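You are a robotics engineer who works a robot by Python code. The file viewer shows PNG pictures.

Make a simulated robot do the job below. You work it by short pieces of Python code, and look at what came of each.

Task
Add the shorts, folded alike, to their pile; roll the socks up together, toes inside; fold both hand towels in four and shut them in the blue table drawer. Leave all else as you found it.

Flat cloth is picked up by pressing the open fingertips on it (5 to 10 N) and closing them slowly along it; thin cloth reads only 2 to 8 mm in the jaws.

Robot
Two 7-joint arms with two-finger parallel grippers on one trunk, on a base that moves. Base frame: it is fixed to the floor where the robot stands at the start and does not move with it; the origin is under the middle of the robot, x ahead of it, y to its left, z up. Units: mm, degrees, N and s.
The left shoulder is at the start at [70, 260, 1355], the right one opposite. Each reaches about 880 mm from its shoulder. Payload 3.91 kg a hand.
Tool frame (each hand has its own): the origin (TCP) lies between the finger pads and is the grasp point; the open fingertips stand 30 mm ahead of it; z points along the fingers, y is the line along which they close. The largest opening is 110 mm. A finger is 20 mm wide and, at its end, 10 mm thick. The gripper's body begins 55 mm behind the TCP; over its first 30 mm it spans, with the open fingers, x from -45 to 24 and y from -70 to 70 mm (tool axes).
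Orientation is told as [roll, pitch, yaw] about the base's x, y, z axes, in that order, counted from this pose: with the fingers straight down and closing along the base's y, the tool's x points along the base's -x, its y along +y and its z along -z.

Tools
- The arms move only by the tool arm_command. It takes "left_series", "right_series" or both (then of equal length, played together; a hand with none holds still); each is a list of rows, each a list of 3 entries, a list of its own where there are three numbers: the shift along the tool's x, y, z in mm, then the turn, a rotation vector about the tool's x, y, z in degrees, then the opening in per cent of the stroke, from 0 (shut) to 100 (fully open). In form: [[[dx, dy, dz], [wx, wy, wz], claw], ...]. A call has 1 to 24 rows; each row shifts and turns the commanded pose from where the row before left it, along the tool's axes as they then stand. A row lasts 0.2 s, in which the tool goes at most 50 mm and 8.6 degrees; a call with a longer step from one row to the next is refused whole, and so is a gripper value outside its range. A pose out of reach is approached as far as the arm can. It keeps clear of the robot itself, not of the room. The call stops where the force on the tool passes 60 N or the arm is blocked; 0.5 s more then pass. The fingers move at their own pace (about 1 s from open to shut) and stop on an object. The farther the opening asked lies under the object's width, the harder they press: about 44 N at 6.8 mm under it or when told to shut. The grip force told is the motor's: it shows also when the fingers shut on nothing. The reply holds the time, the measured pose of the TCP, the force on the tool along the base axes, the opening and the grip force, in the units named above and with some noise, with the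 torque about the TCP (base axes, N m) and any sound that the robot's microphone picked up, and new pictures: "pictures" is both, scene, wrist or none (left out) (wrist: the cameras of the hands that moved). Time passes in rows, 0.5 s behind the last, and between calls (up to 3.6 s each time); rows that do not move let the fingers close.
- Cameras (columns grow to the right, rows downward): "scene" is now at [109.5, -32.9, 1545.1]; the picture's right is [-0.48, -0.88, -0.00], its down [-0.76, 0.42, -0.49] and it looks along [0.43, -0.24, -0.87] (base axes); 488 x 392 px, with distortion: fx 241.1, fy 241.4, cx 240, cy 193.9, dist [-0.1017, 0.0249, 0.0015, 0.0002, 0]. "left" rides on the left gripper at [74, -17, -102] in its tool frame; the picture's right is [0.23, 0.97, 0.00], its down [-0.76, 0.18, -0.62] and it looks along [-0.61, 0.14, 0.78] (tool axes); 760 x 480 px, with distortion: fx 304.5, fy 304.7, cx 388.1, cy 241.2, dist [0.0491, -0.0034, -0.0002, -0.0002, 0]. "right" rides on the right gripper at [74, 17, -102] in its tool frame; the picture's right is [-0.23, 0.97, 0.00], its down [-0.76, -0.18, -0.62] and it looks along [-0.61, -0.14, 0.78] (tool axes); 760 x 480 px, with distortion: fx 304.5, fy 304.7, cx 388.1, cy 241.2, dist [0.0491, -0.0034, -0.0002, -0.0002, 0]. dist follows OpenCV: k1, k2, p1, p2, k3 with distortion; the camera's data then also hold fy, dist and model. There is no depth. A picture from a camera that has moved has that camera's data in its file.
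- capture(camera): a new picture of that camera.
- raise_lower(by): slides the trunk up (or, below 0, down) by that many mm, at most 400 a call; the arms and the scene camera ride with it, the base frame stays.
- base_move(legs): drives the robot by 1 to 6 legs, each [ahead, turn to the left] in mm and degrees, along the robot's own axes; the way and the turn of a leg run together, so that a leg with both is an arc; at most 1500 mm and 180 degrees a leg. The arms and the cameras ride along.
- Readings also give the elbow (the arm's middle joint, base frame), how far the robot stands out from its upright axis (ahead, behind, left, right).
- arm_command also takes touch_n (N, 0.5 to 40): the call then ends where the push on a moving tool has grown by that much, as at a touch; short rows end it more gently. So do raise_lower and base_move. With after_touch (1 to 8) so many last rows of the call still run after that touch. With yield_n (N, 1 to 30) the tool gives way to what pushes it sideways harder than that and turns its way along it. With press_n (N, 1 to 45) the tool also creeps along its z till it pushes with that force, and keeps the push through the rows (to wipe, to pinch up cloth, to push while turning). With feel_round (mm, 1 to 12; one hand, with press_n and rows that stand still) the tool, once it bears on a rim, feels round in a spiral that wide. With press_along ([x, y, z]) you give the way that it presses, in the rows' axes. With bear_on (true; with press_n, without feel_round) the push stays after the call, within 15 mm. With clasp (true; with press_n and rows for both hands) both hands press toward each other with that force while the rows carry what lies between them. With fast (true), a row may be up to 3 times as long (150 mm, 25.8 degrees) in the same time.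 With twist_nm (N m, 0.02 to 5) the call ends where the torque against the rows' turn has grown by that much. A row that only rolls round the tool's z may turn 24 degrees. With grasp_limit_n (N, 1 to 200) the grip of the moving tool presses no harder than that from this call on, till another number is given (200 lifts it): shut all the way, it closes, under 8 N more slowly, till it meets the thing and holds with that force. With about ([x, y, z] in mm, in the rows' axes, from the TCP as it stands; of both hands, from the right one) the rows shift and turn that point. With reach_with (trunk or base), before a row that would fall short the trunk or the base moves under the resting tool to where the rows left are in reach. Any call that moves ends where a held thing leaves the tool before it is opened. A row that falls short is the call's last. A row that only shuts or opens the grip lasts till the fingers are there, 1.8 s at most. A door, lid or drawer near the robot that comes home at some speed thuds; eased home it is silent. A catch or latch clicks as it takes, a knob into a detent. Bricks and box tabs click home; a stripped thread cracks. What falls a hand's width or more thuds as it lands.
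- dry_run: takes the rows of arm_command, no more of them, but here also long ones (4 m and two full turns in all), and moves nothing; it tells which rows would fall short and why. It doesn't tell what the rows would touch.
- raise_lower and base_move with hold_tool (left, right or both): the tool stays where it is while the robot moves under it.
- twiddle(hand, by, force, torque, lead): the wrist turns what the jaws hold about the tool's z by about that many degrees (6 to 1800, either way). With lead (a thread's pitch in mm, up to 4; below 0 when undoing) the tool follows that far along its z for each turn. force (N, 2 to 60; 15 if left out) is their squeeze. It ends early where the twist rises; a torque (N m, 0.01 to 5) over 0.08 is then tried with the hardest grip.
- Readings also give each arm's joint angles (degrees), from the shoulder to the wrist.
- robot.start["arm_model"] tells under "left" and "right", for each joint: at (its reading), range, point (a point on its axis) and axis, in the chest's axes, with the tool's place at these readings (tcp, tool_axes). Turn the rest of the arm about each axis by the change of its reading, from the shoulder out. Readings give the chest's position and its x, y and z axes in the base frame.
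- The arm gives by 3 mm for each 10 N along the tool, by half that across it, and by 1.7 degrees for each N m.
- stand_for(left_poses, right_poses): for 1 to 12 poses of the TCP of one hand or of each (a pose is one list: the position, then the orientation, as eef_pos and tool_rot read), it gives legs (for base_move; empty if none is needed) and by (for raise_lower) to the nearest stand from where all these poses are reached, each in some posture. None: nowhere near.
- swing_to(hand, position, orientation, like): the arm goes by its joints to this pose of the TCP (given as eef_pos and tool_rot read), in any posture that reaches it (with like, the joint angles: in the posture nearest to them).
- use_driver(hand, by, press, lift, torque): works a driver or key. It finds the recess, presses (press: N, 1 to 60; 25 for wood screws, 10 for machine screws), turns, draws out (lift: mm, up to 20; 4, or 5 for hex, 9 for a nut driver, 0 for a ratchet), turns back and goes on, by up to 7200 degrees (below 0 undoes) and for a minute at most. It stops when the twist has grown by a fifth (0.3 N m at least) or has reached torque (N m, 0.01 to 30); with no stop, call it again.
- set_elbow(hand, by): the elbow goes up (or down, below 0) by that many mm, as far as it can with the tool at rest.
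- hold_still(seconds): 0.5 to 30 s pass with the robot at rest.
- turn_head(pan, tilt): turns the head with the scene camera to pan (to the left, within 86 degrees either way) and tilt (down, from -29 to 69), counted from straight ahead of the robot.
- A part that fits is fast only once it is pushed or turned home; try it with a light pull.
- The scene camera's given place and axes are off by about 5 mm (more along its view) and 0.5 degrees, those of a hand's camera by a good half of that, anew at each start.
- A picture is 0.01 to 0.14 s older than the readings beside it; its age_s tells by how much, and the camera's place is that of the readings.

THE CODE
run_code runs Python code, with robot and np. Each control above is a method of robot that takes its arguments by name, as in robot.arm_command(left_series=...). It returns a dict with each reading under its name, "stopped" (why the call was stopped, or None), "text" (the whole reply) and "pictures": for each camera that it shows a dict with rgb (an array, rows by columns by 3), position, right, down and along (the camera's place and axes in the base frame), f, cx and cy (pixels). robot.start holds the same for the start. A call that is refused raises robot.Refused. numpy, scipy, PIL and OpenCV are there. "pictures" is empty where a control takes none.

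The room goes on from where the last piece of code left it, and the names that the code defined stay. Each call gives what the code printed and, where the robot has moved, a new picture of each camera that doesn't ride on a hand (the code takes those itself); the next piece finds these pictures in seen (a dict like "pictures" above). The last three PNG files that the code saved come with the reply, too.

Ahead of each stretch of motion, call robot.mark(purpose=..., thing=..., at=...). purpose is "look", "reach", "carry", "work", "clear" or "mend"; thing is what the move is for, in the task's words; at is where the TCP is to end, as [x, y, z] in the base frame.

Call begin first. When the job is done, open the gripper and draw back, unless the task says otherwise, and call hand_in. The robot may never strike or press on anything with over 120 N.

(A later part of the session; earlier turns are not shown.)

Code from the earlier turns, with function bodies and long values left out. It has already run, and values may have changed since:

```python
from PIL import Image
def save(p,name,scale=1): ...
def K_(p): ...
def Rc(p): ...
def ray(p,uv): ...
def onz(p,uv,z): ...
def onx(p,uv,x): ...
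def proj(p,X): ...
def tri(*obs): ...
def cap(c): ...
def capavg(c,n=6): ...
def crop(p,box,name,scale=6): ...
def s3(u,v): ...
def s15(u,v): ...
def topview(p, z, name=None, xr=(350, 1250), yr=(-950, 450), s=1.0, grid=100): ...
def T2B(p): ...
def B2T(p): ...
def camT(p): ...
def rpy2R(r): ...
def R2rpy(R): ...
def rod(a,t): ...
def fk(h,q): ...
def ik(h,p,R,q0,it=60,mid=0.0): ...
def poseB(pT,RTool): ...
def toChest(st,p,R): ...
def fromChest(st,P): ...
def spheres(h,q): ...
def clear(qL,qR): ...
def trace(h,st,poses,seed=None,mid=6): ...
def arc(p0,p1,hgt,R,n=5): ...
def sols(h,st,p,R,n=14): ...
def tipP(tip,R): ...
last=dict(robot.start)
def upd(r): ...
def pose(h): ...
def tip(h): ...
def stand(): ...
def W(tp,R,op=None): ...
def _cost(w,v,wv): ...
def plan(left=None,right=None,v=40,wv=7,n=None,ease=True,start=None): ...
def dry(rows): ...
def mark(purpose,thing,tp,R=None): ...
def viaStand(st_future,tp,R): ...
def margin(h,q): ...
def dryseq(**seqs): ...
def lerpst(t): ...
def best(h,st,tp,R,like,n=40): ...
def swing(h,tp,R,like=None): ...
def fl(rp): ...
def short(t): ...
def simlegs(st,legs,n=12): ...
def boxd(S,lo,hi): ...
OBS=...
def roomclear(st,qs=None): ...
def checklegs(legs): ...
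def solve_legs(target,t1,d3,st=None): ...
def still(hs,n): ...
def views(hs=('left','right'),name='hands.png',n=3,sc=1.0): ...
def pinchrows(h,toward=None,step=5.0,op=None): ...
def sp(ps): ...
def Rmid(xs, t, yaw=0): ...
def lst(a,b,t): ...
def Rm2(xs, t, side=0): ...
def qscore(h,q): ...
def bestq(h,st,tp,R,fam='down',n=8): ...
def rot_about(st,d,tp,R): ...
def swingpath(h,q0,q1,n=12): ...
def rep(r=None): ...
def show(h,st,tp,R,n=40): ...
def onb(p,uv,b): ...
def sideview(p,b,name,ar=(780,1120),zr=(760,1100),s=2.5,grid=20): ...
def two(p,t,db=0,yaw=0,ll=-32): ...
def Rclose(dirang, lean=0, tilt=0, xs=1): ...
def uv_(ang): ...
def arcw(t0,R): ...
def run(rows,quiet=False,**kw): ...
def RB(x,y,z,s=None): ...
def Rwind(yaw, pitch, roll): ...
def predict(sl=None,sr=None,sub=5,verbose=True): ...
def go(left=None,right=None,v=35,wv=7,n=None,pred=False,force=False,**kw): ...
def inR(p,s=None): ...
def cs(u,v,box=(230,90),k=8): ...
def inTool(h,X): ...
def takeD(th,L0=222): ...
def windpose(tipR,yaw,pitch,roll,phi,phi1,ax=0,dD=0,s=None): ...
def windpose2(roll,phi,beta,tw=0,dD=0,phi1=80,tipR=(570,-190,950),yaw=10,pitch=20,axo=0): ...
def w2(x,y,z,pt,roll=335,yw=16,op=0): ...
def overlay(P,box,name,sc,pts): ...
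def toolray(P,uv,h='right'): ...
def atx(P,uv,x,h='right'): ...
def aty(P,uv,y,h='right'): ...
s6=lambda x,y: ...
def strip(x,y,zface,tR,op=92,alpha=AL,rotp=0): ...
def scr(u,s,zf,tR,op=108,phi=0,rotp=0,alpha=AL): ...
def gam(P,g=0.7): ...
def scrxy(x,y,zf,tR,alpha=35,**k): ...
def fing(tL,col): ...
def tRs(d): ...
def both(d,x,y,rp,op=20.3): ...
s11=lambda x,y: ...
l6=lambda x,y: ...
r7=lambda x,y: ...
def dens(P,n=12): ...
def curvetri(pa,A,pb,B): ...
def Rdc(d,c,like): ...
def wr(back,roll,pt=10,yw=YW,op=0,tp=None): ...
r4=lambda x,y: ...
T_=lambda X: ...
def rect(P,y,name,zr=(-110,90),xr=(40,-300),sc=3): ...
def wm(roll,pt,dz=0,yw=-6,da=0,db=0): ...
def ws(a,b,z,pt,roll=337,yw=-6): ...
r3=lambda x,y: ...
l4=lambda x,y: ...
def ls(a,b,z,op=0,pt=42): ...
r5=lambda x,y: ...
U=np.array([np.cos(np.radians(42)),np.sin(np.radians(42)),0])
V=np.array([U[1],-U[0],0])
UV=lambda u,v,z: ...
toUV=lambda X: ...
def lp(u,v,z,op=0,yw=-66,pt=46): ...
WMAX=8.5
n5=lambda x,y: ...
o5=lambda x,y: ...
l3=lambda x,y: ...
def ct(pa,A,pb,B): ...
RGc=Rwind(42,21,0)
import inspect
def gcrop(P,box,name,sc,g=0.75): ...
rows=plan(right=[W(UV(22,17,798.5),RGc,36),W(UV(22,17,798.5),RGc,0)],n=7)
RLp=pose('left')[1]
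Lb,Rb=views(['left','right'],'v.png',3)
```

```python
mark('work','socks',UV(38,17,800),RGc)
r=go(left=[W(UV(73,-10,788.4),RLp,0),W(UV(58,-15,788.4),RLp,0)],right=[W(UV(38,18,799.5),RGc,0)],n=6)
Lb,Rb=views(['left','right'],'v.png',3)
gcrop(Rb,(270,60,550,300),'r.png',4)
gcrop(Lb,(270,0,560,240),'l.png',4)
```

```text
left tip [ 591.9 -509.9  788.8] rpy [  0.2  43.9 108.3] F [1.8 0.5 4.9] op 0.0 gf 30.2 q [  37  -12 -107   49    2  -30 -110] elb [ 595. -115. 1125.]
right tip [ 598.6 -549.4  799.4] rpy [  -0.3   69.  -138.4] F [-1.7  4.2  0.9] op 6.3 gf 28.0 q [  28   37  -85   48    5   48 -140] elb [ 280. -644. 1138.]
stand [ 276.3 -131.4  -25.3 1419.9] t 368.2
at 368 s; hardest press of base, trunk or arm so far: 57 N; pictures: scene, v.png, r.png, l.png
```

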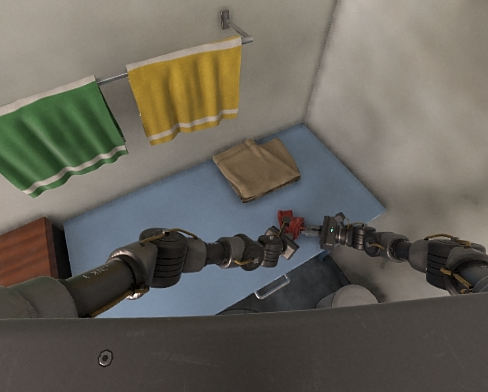

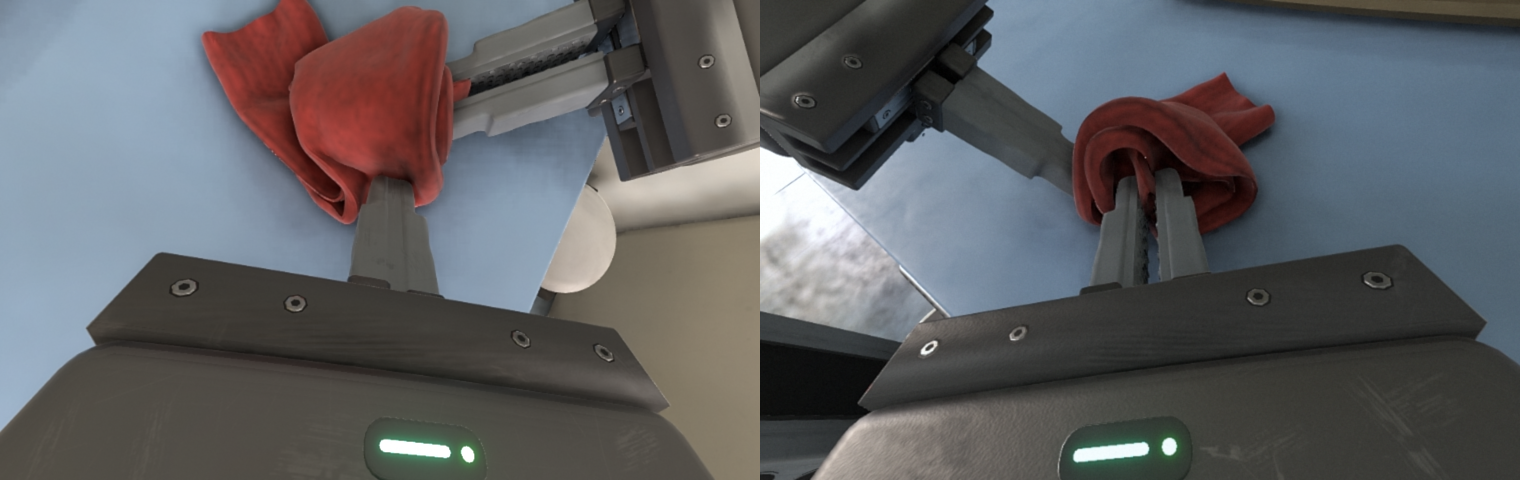

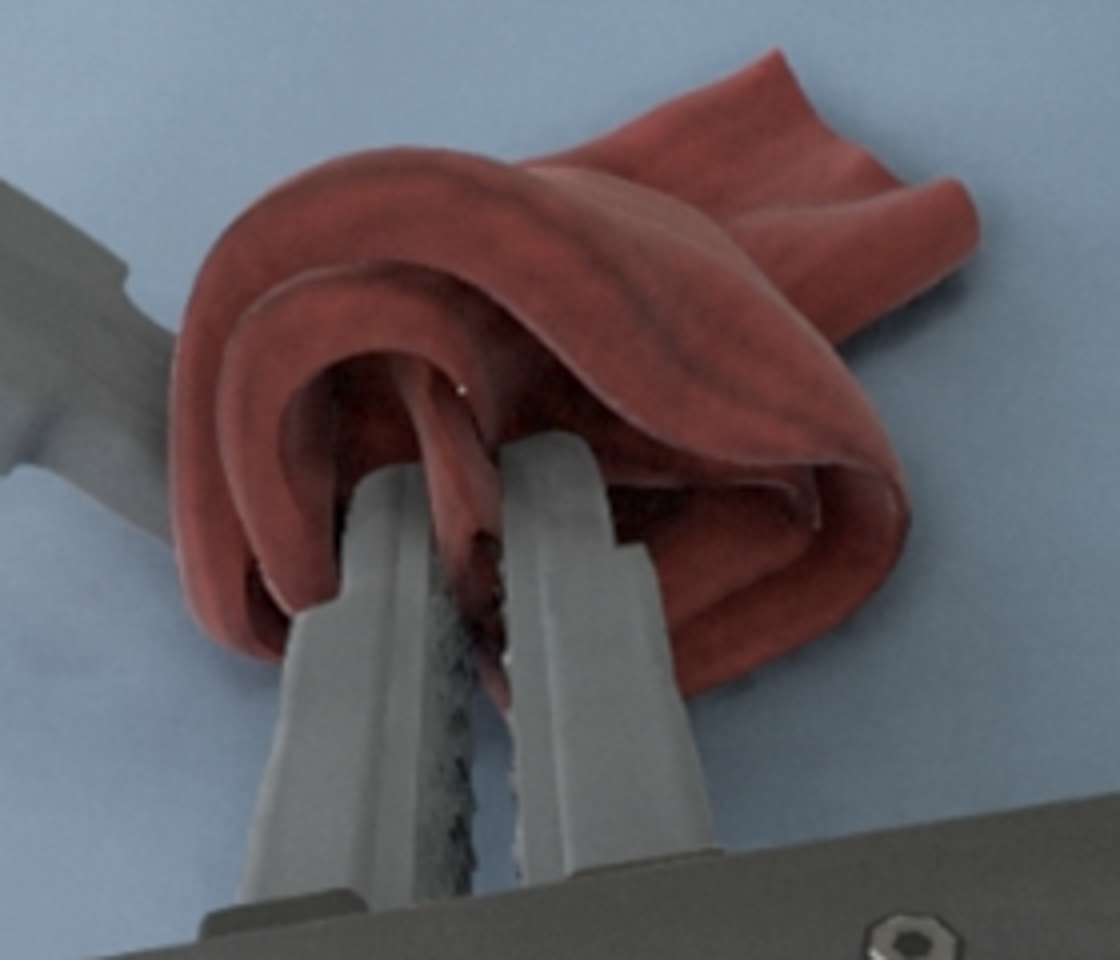

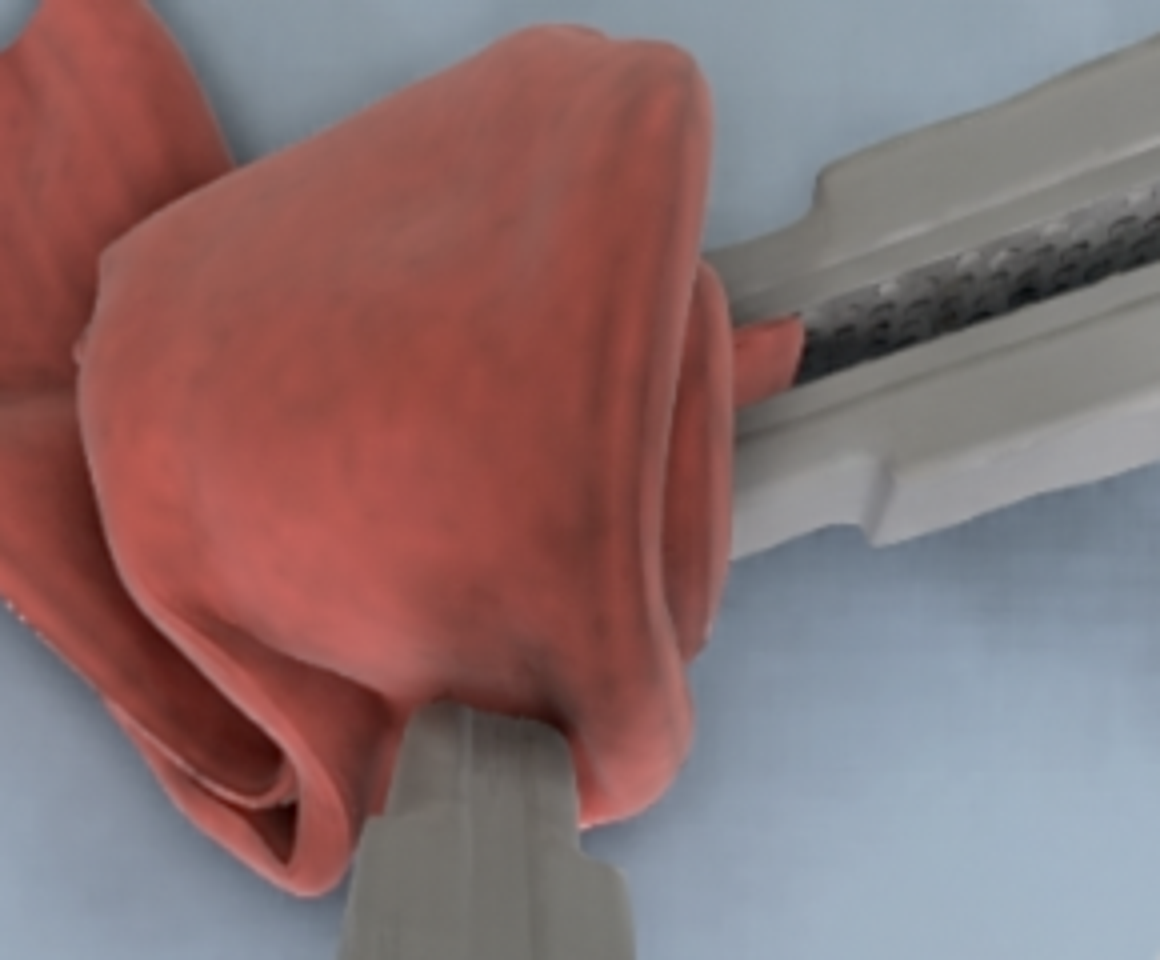

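```python
print({h:[j['range'] for j in robot.start['arm_model'][h]['joints']] if 'joints' in robot.start['arm_model'][h] else robot.start['arm_model'][h].keys() for h in ['left','right']})
st=stand()
Rr=[W(UV(38,18,803),Rwind(42,21,0),0),W(UV(38,18,818),Rwind(42,16,15),0),W(UV(38,12,852),Rwind(42,5,55),0),W(UV(40,4,892),Rwind(42,-8,115),0),W(UV(44,0,905),Rwind(42,-11,180),0),W(UV(50,-5,905),Rwind(42,-11,240),0),W(UV(55,-10,900),Rwind(42,-8,300),0)]
Ll=[W(UV(60,-28,803),RLp,0),W(UV(70,-70,850),Rwind(-62,44,30),30),W(UV(80,-90,920),Rwind(-52,42,90),70)]
predict([(st,w[0],w[1]) for w in Ll],[(st,w[0],w[1]) for w in Rr])
Ll2=[W(UV(60,-28,803),RLp,0),W(UV(70,-70,850),Rwind(-62,44,-30),30),W(UV(80,-90,920),Rwind(-52,42,-90),70)]
predict([(st,w[0],w[1]) for w in Ll2],None)
print(np.round(Rwind(-72,46,0),2),np.round(RLp,2))
```

```text
{'left': dict_keys(['at', 'range', 'point', 'axis', 'slides', 'tcp', 'tool_axes']), 'right': dict_keys(['at', 'range', 'point', 'axis', 'slides', 'tcp', 'tool_axes'])}
1 e 0 {'arms': 29, 'table': 7} ([38, -9, -107, 57, 3, -36, -111], [612, -100, 1124]) ([28, 38, -85, 51, 5, 47, -141], [278, -649, 1141])
2 e 0 {'arms': 46, 'table': 12} ([46, -7, -121, 77, 9, -58, -123], [650, -101, 1149]) ([26, 37, -78, 49, 2, 53, -129], [271, -643, 1135])
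3 e 0 {'table': 5} ([55, -11, -120, 92, -19, -78, -146], [674, -137, 1197]) ([21, 36, -64, 47, -12, 64, -101], [262, -631, 1124])
1 e 0 {'arms': 29, 'table': 7} ([38, -9, -107, 57, 3, -36, -111], [612, -100, 1124])
2 e 0 {'arms': 48, 'table': 11} ([30, -3, -100, 76, 22, -53, -100], [594, -47, 1090])
3 e 0 {'table': 11} ([17, -6, -91, 87, 58, -58, -82], [517, -36, 1063])
[[ 0.22 -0.95  0.21]
 [-0.68 -0.31 -0.66]
 [ 0.69  0.   -0.72]] [[ 0.22 -0.95  0.22]
 [-0.68 -0.31 -0.66]
 [ 0.7  -0.   -0.72]]
at 368 s; hardest press of base, trunk or arm so far: 57 N; pictures: none, as the robot has not moved
```

```python
Rr=[W(UV(38,18,800),Rwind(42,21,0),0),W(UV(39,17,816),Rwind(42,15,12),0),W(UV(42,10,852),Rwind(42,2,50),0),W(UV(47,0,893),Rwind(42,-10,110),0),W(UV(52,-10,906),Rwind(42,-12,180),0)]
Ll=[W(UV(61,-32,806),RLp,0),W(UV(70,-62,845),Rwind(-66,45,-15),15),W(UV(78,-85,890),Rwind(-60,44,-40),35),W(UV(84,-100,935),Rwind(-54,43,-68),55),W(UV(86,-100,965),Rwind(-50,42,-90),75)]
predict([(st,w[0],w[1]) for w in Ll],[(st,w[0],w[1]) for w in Rr])
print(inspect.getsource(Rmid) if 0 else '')
rowsL=plan(left=Ll,right=Rr,n=26)
print(len(rowsL['left']),dry(rowsL))
print(np.round([r[0]+r[1] for r in rowsL['right']],1)[:10]);print(np.round([r[0]+r[1] for r in rowsL['left']],1)[:10])
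```

```text
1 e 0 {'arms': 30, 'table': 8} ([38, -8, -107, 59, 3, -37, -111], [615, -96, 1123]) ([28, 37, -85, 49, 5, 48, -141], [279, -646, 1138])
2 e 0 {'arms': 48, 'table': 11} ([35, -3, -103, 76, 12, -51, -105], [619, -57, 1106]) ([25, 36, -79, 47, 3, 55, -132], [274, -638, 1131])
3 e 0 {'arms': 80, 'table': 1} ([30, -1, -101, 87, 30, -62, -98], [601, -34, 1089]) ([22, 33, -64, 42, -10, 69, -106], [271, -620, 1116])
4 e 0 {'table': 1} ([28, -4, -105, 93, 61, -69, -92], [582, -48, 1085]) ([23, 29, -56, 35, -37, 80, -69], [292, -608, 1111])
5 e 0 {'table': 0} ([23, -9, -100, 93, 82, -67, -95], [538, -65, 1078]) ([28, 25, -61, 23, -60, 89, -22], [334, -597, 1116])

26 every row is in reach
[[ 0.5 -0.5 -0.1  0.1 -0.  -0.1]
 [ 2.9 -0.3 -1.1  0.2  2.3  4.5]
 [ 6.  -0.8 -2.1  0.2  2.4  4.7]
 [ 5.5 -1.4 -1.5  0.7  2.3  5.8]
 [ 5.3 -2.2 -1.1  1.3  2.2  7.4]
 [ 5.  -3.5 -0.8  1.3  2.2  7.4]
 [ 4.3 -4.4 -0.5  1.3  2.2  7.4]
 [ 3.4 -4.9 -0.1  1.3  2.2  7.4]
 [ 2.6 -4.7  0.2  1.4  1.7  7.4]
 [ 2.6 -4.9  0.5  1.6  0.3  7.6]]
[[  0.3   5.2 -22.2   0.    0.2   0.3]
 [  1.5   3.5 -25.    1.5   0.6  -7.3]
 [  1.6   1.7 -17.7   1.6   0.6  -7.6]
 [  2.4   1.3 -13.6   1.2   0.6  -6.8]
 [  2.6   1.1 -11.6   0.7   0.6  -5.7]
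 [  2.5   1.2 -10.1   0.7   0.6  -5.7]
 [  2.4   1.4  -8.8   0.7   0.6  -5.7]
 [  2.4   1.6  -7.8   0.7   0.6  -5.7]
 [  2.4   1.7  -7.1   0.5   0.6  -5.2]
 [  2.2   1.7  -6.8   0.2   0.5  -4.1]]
at 368 s; hardest press of base, trunk or arm so far: 57 N; pictures: scene
```

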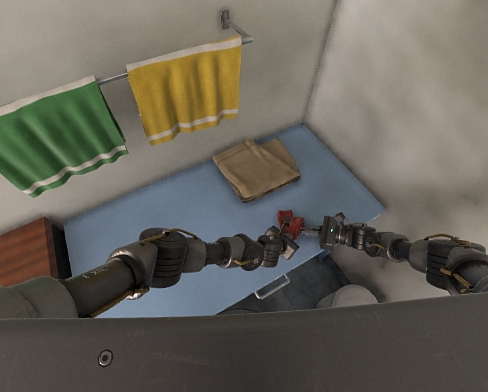

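```python
print(OBS)
q=np.array(last['right_joint angles'],float)
def handlow(tp,R):
    # lowest points of palm corners, camera, wrist
    pts={'palm':[[x,y,-85] for x in(-45,24) for y in(-53,53)],'palm2':[[x,y,-125] for x in(-45,24) for y in(-53,53)],'cam':[[90,17,-132],[90,17,-160],[74,40,-132]]}
    return {k:round(min((tp+R@np.array(p,float))[2] for p in v)-779) for k,v in pts.items()}
P,Rs=plan.smp['right']
for i in range(0,len(P),2):
    a0_,Ra=toChest(st,P[i]+30*Rs[i][:,2],Rs[i]);q,e=ik('right',a0_-30*Ra[:,2],Ra,q,it=40)
    S_=spheres('right',q);S_[:,:3]=fromChest(st,S_[:,:3])
    d=[boxd(S_[j:j+1],*OBS['table']) for j in range(len(S_))];j=int(np.argmin(d))
    print(i,(P[i]+30*Rs[i][:,2]).round(),handlow(P[i]+30*Rs[i][:,2],Rs[i]),j,round(d[j]),S_[j].round())
```

```text
{'cab': ([-2000, -1000, 0], [-100, -365, 2200]), 'towel': ([908, -490, 1100], [960, 160, 1350]), 'counter': ([600, 280, 0], [1100, 2000, 930]), 'wallR': ([-500, -2000, 0], [2000, -920, 2500]), 'wall': ([1070, -2000, 0], [2000, 2000, 2500]), 'table': ([480, -915, 750], [1065, 243, 779])}
0 [ 599. -549.  799.] {'palm': 9, 'palm2': 23, 'cam': 137} 24 11 [ 590. -557.  804.   14.]
2 [ 598. -548.  804.] {'palm': 6, 'palm2': 19, 'cam': 134} 20 11 [ 551. -651.  825.   35.]
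4 [ 598. -547.  819.] {'palm': 5, 'palm2': 14, 'cam': 131} 20 9 [ 547. -649.  823.   35.]
6 [ 597. -545.  833.] {'palm': 3, 'palm2': 9, 'cam': 118} 20 5 [ 541. -643.  819.   35.]
8 [ 596. -541.  847.] {'palm': 5, 'palm2': 8, 'cam': 101} 20 2 [ 534. -632.  816.   35.]
10 [ 595. -539.  860.] {'palm': 13, 'palm2': 13, 'cam': 84} 20 2 [ 528. -620.  816.   35.]
12 [ 595. -536.  873.] {'palm': 26, 'palm2': 24, 'cam': 67} 20 7 [ 522. -608.  821.   35.]
14 [ 594. -533.  884.] {'palm': 43, 'palm2': 38, 'cam': 50} 20 14 [ 514. -594.  828.   35.]
16 [ 593. -530.  892.] {'palm': 42, 'palm2': 36, 'cam': 33} 20 21 [ 507. -580.  835.   35.]
18 [ 592. -528.  896.] {'palm': 45, 'palm2': 38, 'cam': 22} 21 18 [ 535. -653.  819.   22.]
20 [ 592. -525.  900.] {'palm': 53, 'palm2': 45, 'cam': 15} 21 9 [ 526. -636.  810.   22.]
22 [ 591. -523.  904.] {'palm': 63, 'palm2': 55, 'cam': 7} 21 4 [ 514. -618.  805.   22.]
24 [ 590. -520.  906.] {'palm': 76, 'palm2': 68, 'cam': 4} 21 2 [ 501. -600.  803.   22.]
26 [ 590. -519.  906.] {'palm': 86, 'palm2': 78, 'cam': 6} 21 4 [ 490. -586.  805.   22.]
at 368 s; hardest press of base, trunk or arm so far: 57 N; pictures: none, as the robot has not moved
```

```python
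Rr=[W(UV(38,18,802),Rwind(42,21,0),0),W(UV(39,17,822),Rwind(42,17,10),0),W(UV(42,10,864),Rwind(42,4,50),0),W(UV(47,0,906),Rwind(42,-8,110),0),W(UV(52,-10,924),Rwind(42,-11,180),0)]
Ll=[W(UV(61,-32,806),RLp,0),W(UV(70,-62,848),Rwind(-66,45,-15),15),W(UV(78,-85,898),Rwind(-60,44,-40),35),W(UV(84,-100,948),Rwind(-54,43,-68),55),W(UV(86,-100,982),Rwind(-50,42,-90),75)]
predict([(st,w[0],w[1]) for w in Ll],[(st,w[0],w[1]) for w in Rr])
rowsL=plan(left=Ll,right=Rr,n=24)
P,Rs=plan.smp['right']
lows=[min(handlow(P[i]+30*Rs[i][:,2],Rs[i]).values()) for i in range(len(P))];print(lows)
txt=dry(rowsL);print(len(rowsL['left']),txt)
if 'every' in txt and min(lows)>=8:
    mark('work','socks',Rr[-1][0],Rr[-1][1])
    r=run(rowsL)
    Lb,Rb=views(['left','right'],'v.png',3)
```

```text
1 e 0 {'arms': 30, 'table': 8} ([38, -8, -107, 59, 3, -37, -111], [615, -96, 1123]) ([28, 38, -85, 50, 5, 48, -141], [278, -648, 1140])
2 e 0 {'arms': 48, 'table': 17} ([35, -2, -103, 76, 12, -52, -105], [620, -57, 1106]) ([26, 39, -80, 53, 3, 50, -133], [267, -651, 1141])
3 e 0 {'arms': 79, 'table': 16} ([30, 0, -101, 89, 31, -63, -98], [604, -35, 1091]) ([21, 37, -64, 51, -8, 62, -103], [252, -636, 1127])
4 e 0 {'table': 17} ([31, -5, -108, 95, 65, -73, -93], [594, -59, 1095]) ([18, 34, -50, 48, -34, 71, -64], [257, -621, 1115])
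5 e 0 {'table': 20} ([50, -14, -130, 97, 82, -91, -58], [643, -140, 1172]) ([21, 30, -42, 38, -65, 72, -21], [287, -612, 1113])
[9, 11, 13, 16, 16, 15, 16, 18, 20, 24, 30, 36, 43, 51, 54, 53, 46, 41, 38, 36, 31, 28, 26, 25, 25, 26]
25 every row is in reach
left tip [ 554.4 -429.1  981.1] rpy [  47.9   -0.  -140.1] F [ 0.3 -0.1  0.1] op 73.5 gf 0.0 q [  48  -13 -129   96   85  -89  -62] elb [ 635. -136. 1166.]
right tip [ 589.7 -517.9  923.3] rpy [-176.9  -79.2 -140.9] F [-0.8  5.7  1.5] op 5.9 gf 26.9 q [ 22  30 -43  38 -64  72 -20] elb [ 287. -611. 1114.]
stand [ 276.3 -131.4  -25.3 1420.4] t 374.6
at 376 s; hardest press of base, trunk or arm so far: 57 N; pictures: scene, v.png
```

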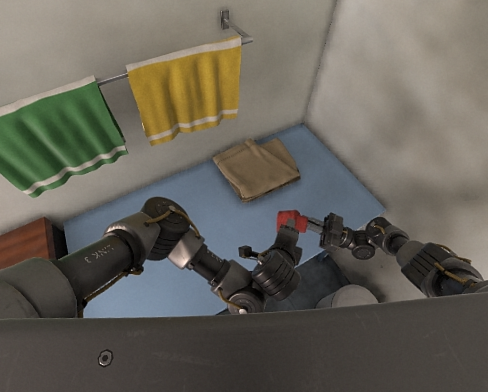

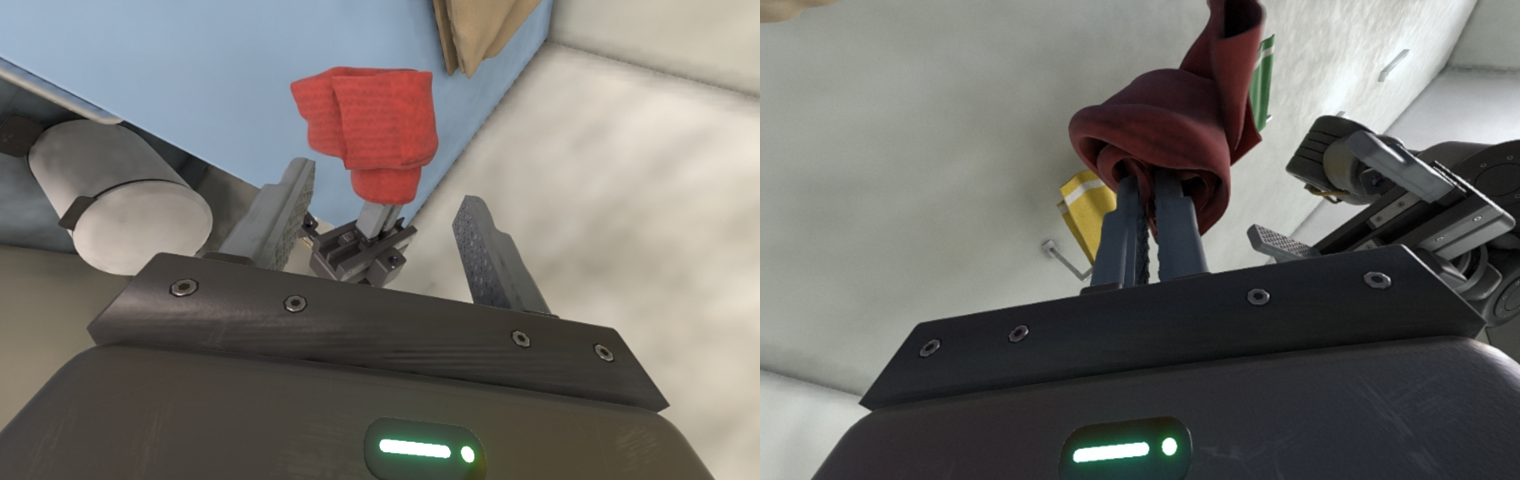

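```python
Lb,Rb=views(['left','right'],'v.png',5)
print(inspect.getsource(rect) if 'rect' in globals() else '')
def rotview(P,Xc,up,name,fov=150,s=5,marks=[],g=0.75):
    # virtual camera at the same place, looking at Xc, with 'up' up; scale s px/mm at Xc
    import cv2
    C=np.array(P['position'],float);d=np.array(Xc,float)-C;D=np.linalg.norm(d);d/=D
    u=np.array(up,float);u=u-d*(u@d);u/=np.linalg.norm(u);rr=np.cross(d,u)
    n=int(fov*s);xs=(np.arange(n)-n/2)/s
    X=np.array(Xc,float)[None,None]+xs[None,:,None]*rr-xs[:,None,None]*u
    uv=proj(P,X.reshape(-1,3)).reshape(n,n,2).astype(np.float32)
    a=(255*(P['rgb']/255.)**g).astype(np.uint8)
    im=Image.fromarray(cv2.remap(a,uv[...,0],uv[...,1],cv2.INTER_CUBIC))
    from PIL import ImageDraw
    dr=ImageDraw.Draw(im)
    for Y,c in marks:
        w=np.array(Y,float)-C;w=w*D/(w@d);x=n/2+s*(w@rr);y=n/2-s*(w@u);dr.ellipse((x-3,y-3,x+3,y+3),fill=c)
    im.save(name);return im
tp=tip('right');Rt=pose('right')[1];ax=Rt[:,2]
mk=[(tp+ax*k,'yellow') for k in range(-20,101,20)]+[(tp+ax*40-V*25+[0,0,-k],'cyan') for k in range(0,101,20)]
rotview(Lb,tp+ax*40+[0,0,-20],[0,0,1],'l.png',170,5,mk)
rotview(Rb,tp+ax*40+[0,0,-20],[0,0,1],'r.png',170,5,mk,0.6)
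print(toUV(Lb['position']),toUV(Rb['position']))
```

```text
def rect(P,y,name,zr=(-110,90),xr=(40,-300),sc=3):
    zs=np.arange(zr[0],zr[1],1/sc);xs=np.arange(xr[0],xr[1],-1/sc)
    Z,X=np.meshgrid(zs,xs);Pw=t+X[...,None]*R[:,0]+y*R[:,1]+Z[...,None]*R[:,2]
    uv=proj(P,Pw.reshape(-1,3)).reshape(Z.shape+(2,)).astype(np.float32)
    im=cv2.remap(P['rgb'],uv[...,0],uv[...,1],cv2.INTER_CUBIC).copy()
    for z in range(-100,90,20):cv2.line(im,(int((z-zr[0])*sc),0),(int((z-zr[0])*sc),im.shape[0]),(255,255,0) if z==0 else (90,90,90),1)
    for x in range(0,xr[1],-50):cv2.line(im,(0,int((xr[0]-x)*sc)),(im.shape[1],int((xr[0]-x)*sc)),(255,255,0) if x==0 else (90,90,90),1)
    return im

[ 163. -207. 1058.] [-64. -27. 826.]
at 376 s; hardest press of base, trunk or arm so far: 57 N; pictures: v.png, l.png, r.png
```

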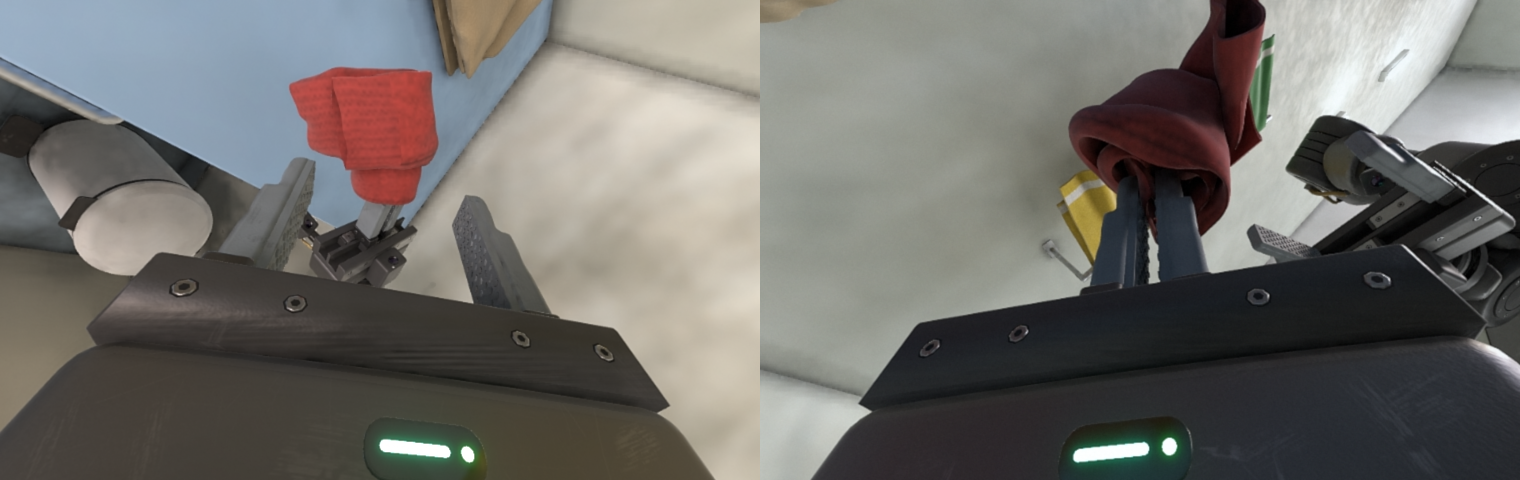

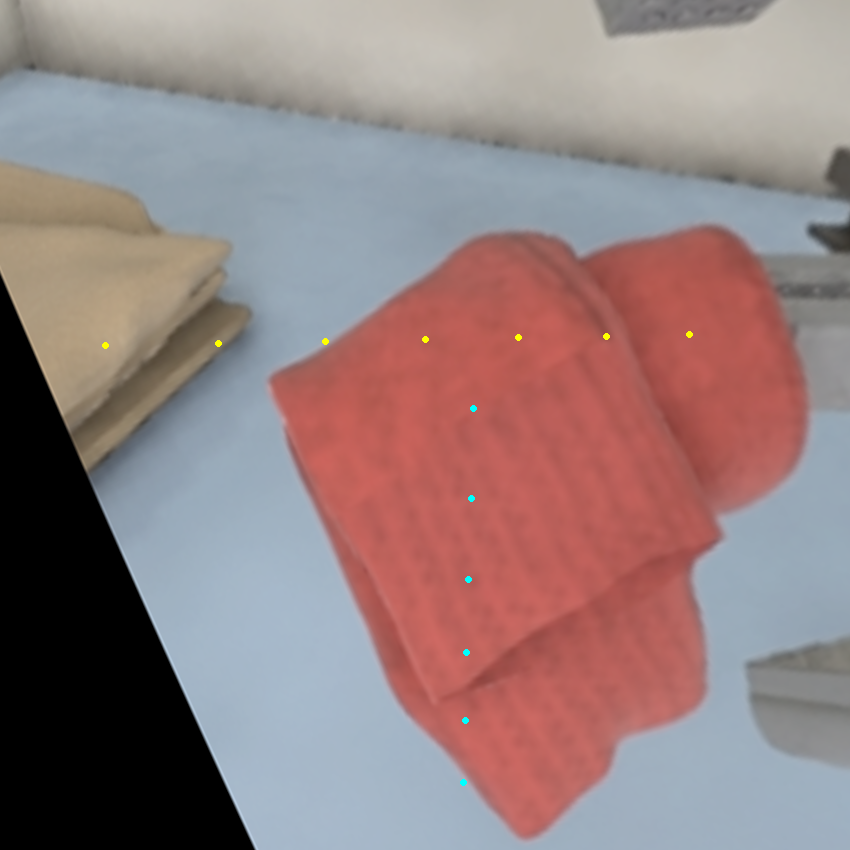

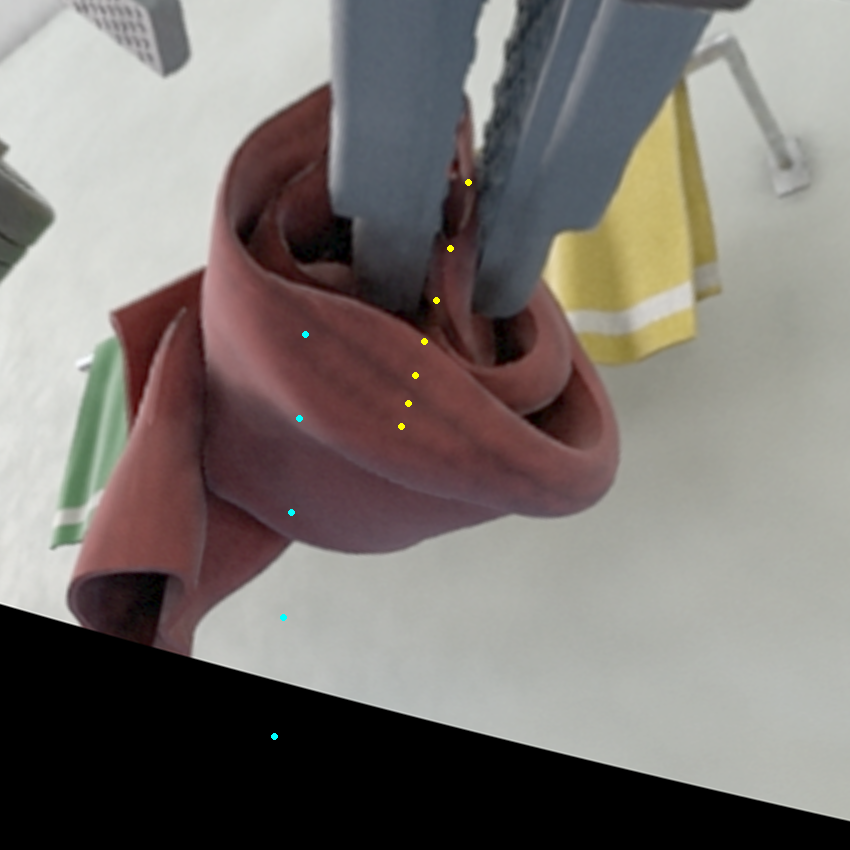

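```python
print(robot.start['arm_model']['right']['range'])
Rr=[W(UV(54,-10,936),Rwind(42,-19,198),0),W(UV(56,-10,938),Rwind(42,-23,232),0)]
predict(None,[(st,w[0],w[1]) for w in Rr])
rowsL=plan(right=Rr,n=9)
P,Rs=plan.smp['right']
lows=[min(handlow(P[i]+30*Rs[i][:,2],Rs[i]).values()) for i in range(len(P))];print(lows)
txt=dry(rowsL);print(len(rowsL['right']),txt)
def look2(n=5):
    global Lb,Rb
    Lb,Rb=views(['left','right'],'v.png',n)
    tp=tip('right');Rt=pose('right')[1];ax=Rt[:,2]
    mk=[(tp+ax*k,'yellow') for k in range(-20,101,20)]+[(tp+ax*40-V*25+[0,0,-k],'cyan') for k in range(0,101,20)]
    rotview(Lb,tp+ax*30+[0,0,-20],[0,0,1],'l.png',170,5,mk)
    rotview(Rb,tp+ax*30+[0,0,-10],[0,0,1],'r.png',170,5,mk,0.6)
if 'every' in txt and min(lows)>=8:
    mark('work','socks',Rr[-1][0],Rr[-1][1])
    r=run(rowsL)
    look2()
```

```text
[[-66.0, 170.0], [-23.0, 147.0], [-147.0, 147.0], [2.0, 144.0], [-84.0, 84.0], [-115.0, 115.0], [-172.0, 172.0]]
1 e 0 {'table': 24} ([26, 27, -56, 31, -58, 90, -1], [316, -604, 1115])
2 e 0 {'table': 32} ([30, 23, -67, 22, -55, 103, 33], [346, -587, 1113])
[26, 26, 28, 29, 31, 36, 41, 48, 54, 58]
9 every row is in reach
left tip [ 554.6 -429.4  980.9] rpy [  47.9    0.  -140.2] F [ 0.3 -0.1  0.4] op 73.5 gf 0.1 q [  48  -13 -129   96   85  -89  -62] elb [ 635. -135. 1165.]
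right tip [ 593.2 -516.3  938.5] rpy [118.2 -34.4 -64.6] F [-0.7  6.2  1.7] op 5.9 gf 26.9 q [ 28  24 -63  25 -51  99  37] elb [ 334. -591. 1113.]
stand [ 276.3 -131.4  -25.3 1420.2] t 378.4
at 379 s; hardest press of base, trunk or arm so far: 57 N; pictures: scene, v.png, l.png, r.png
```

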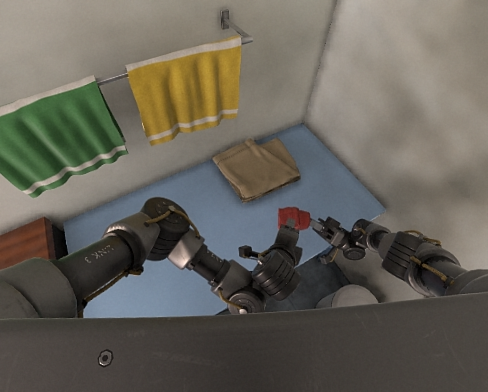

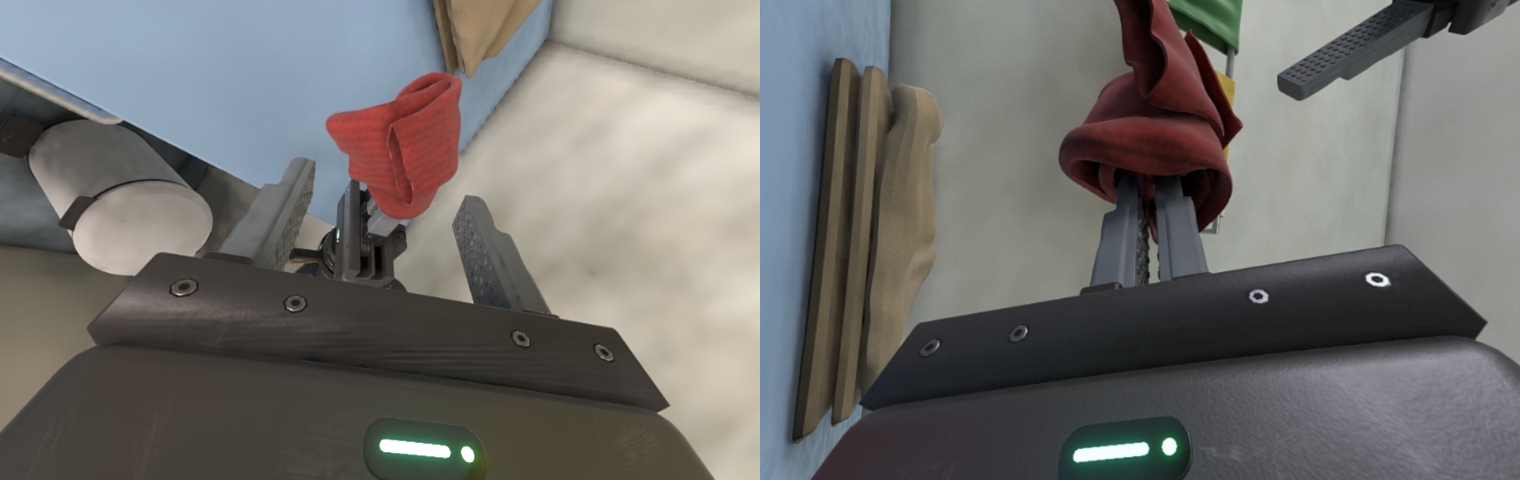

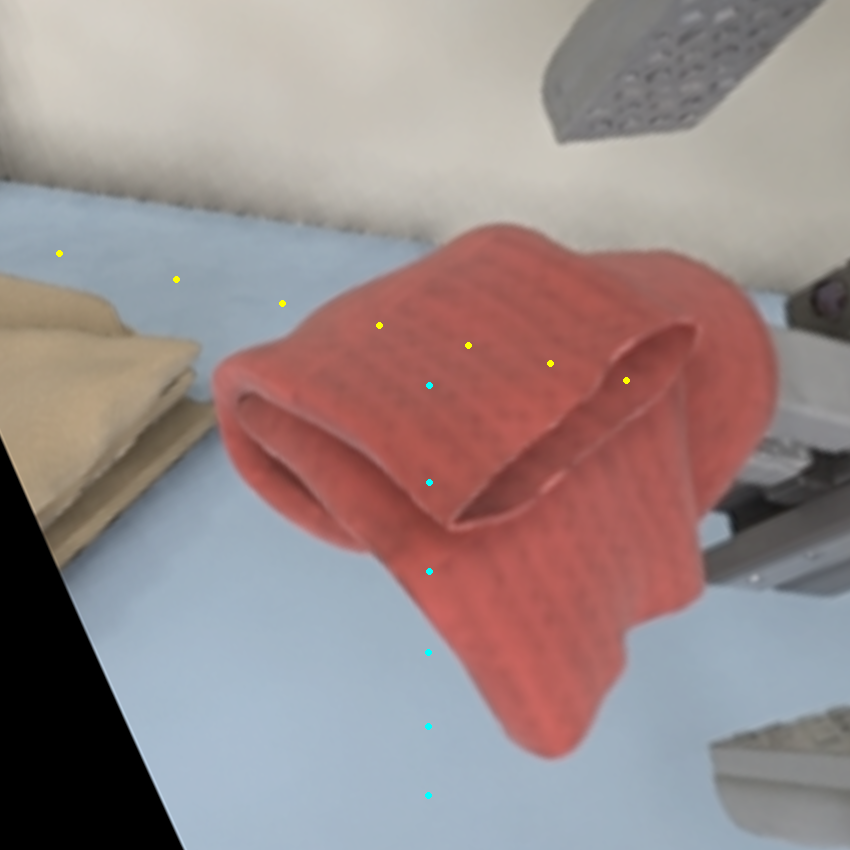

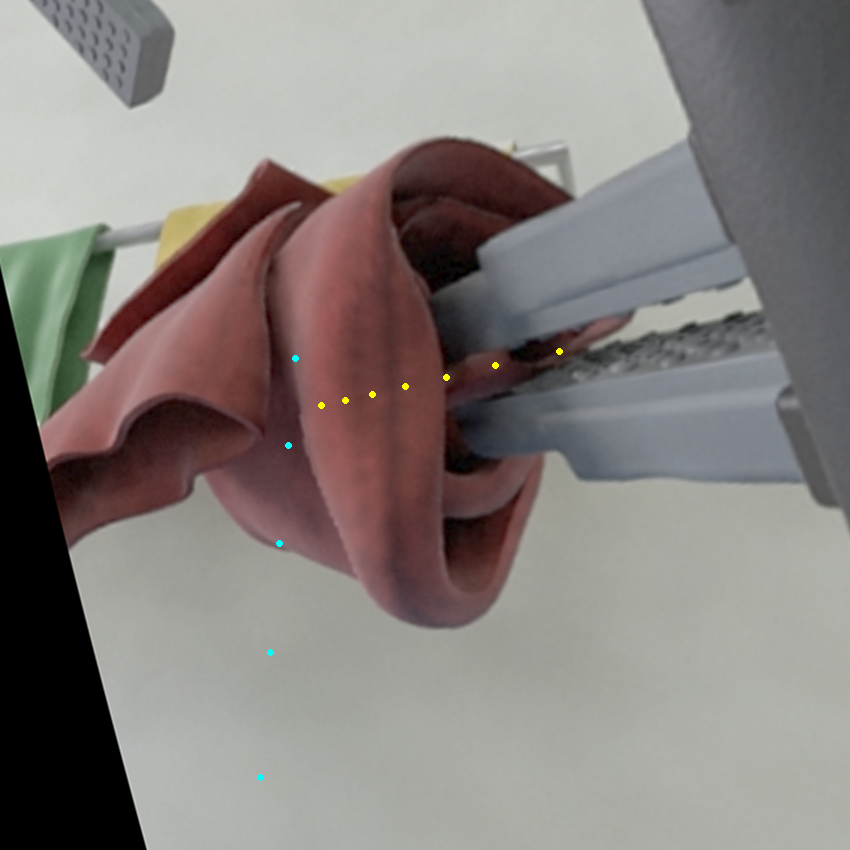

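```python
def rvray(P,Xc,up,x,y,fov=170,s=5):
    C=np.array(P['position'],float);d=np.array(Xc,float)-C;D=np.linalg.norm(d);d/=D
    u=np.array(up,float);u=u-d*(u@d);u/=np.linalg.norm(u);rr=np.cross(d,u);n=fov*s
    X=np.array(Xc)+(x-n/2)/s*rr-(y-n/2)/s*u;w=X-C
    return C,w/np.linalg.norm(w)
def tri2(r1,r2):
    A=np.zeros((3,3));b=np.zeros(3)
    for C,d in(r1,r2):
        M=np.eye(3)-np.outer(d,d);A+=M;b+=M@C
    X=np.linalg.solve(A,b);return X,np.linalg.norm(np.cross(X-r1[0],r1[1]))*2
tp=tip('right');ax=pose('right')[1][:,2];XL=tp+ax*30+[0,0,-20];XR=tp+ax*30+[0,0,-10]
print('tip',toUV(tp))
for nm,pl,pr in[('outer near',(697,325),(268,160)),('outer far',(450,525),(85,355)),('inner near',(705,590),(262,435)),('inner mid',(627,628),(190,490)),('top near',(500,225),(440,140))]:
    X,e=tri2(rvray(Lb,XL,[0,0,1],*pl),rvray(Rb,XR,[0,0,1],*pr));print(nm,toUV(X),round(e,1))
S=camT(capavg('scene',7));rotview(S,tp+ax*30,U,'s.png',200,4,[(tp+ax*k,'yellow') for k in range(-20,81,20)]+[(tp+ax*20+V*k,'cyan') for k in(-60,-40,-20,20,40)])
for pt in(45,55,65,75):
  for yw in(-48,-60):
    Rg=Rwind(yw,pt,-90);tg=UV(80,-10,930)+Rg[:,2]*15
    print(pt,yw,short(dryseq(left=[(st,tg-Rg[:,2]*70,Rg),(st,tg,Rg)])))
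```

```text
tip [ 56. -10. 938.]
outer near [ 54. -54. 967.] 1.5
outer far [106. -73. 952.] 2.2
inner near [ 43. -53. 909.] 0.4
inner mid [ 63. -57. 908.] 0.3
top near [ 65. -19. 981.] 21.6
45 -48 every row is in reach
45 -60 every row is in reach
55 -48 every row is in reach
55 -60 every row is in reach
65 -48 left : row 1, 2 (row 1: the arm would meet the robot's body; short by 34.0 mm and 11.0 degrees; the last pose is in reach with the trunk moved by -50.0 mm; )
65 -60 every row is in reach
75 -48 left : row 1, 2 (row 1: the arm would meet the robot's body; short by 53.0 mm and 19.0 degrees; no clear posture reaches the last pose from here; it does with the tool turned by [-15.0, -2.0, -3.0] degrees about the base axes; )
75 -60 left : row 1, 2 (row 1: the arm would meet the robot's body; short by 53.0 mm and 20.0 degrees; the last pose is in reach with the trunk moved by -50.0 mm; )
at 379 s; hardest press of base, trunk or arm so far: 57 N; pictures: scene, s.png
```

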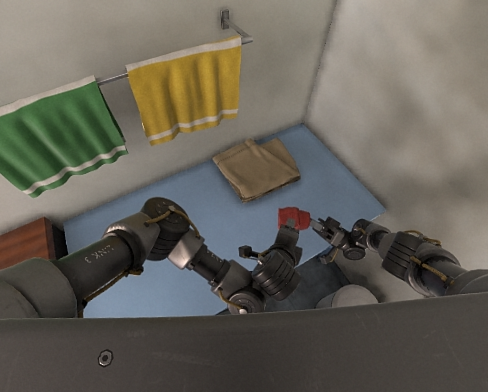

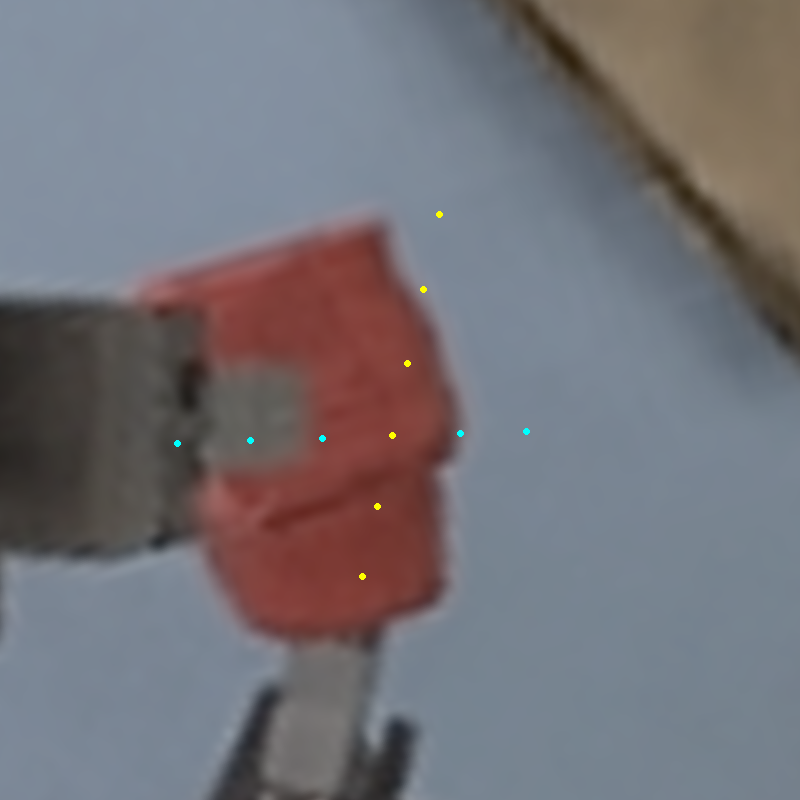

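```python
RLg=Rwind(-49,56,-90);dg=RLg[:,2]
cen=UV(85,-28,941);tg=cen+dg*20
Ll=[W(cen-dg*55+(-V*4),RLg,110),W(tg,RLg,110)]
Rr=[W(UV(56,-10,938),Rwind(42,-23,208),0),W(UV(56,-10,938),Rwind(42,-23,204),0)]
predict([(st,w[0],w[1]) for w in Ll],[(st,w[0],w[1]) for w in Rr])
mark('reach','socks',tg,RLg)
r=go(left=Ll,right=Rr,n=10)
if r: look2()
```

```text
1 e 0 {'arms': 68, 'table': 30} ([31, -12, -91, 91, 62, -90, -82], [577, -104, 1109]) ([25, 26, -58, 31, -47, 94, 18], [316, -596, 1109])
2 e 0 {'arms': 14, 'table': 27} ([18, -18, -67, 75, 42, -69, -86], [497, -105, 1089]) ([25, 26, -57, 32, -46, 94, 15], [313, -596, 1109])
left tip [ 609.6 -491.6  924.9] rpy [  34.2   -0.3 -139. ] F [ 0.5 -0.3  0.3] op 109.9 gf 0.0 q [ 29 -10 -76  79   8 -75 -42] elb [ 573.  -90. 1101.]
right tip [ 592.6 -515.9  937.7] rpy [136.4 -56.9 -89.6] F [-1.   6.5  1.9] op 5.9 gf 26.2 q [ 25  26 -57  32 -45  94  16] elb [ 311. -594. 1108.]
stand [ 276.3 -131.4  -25.3 1419.9] t 382.5
at 383 s; hardest press of base, trunk or arm so far: 57 N; pictures: scene, v.png, l.png, r.png
```

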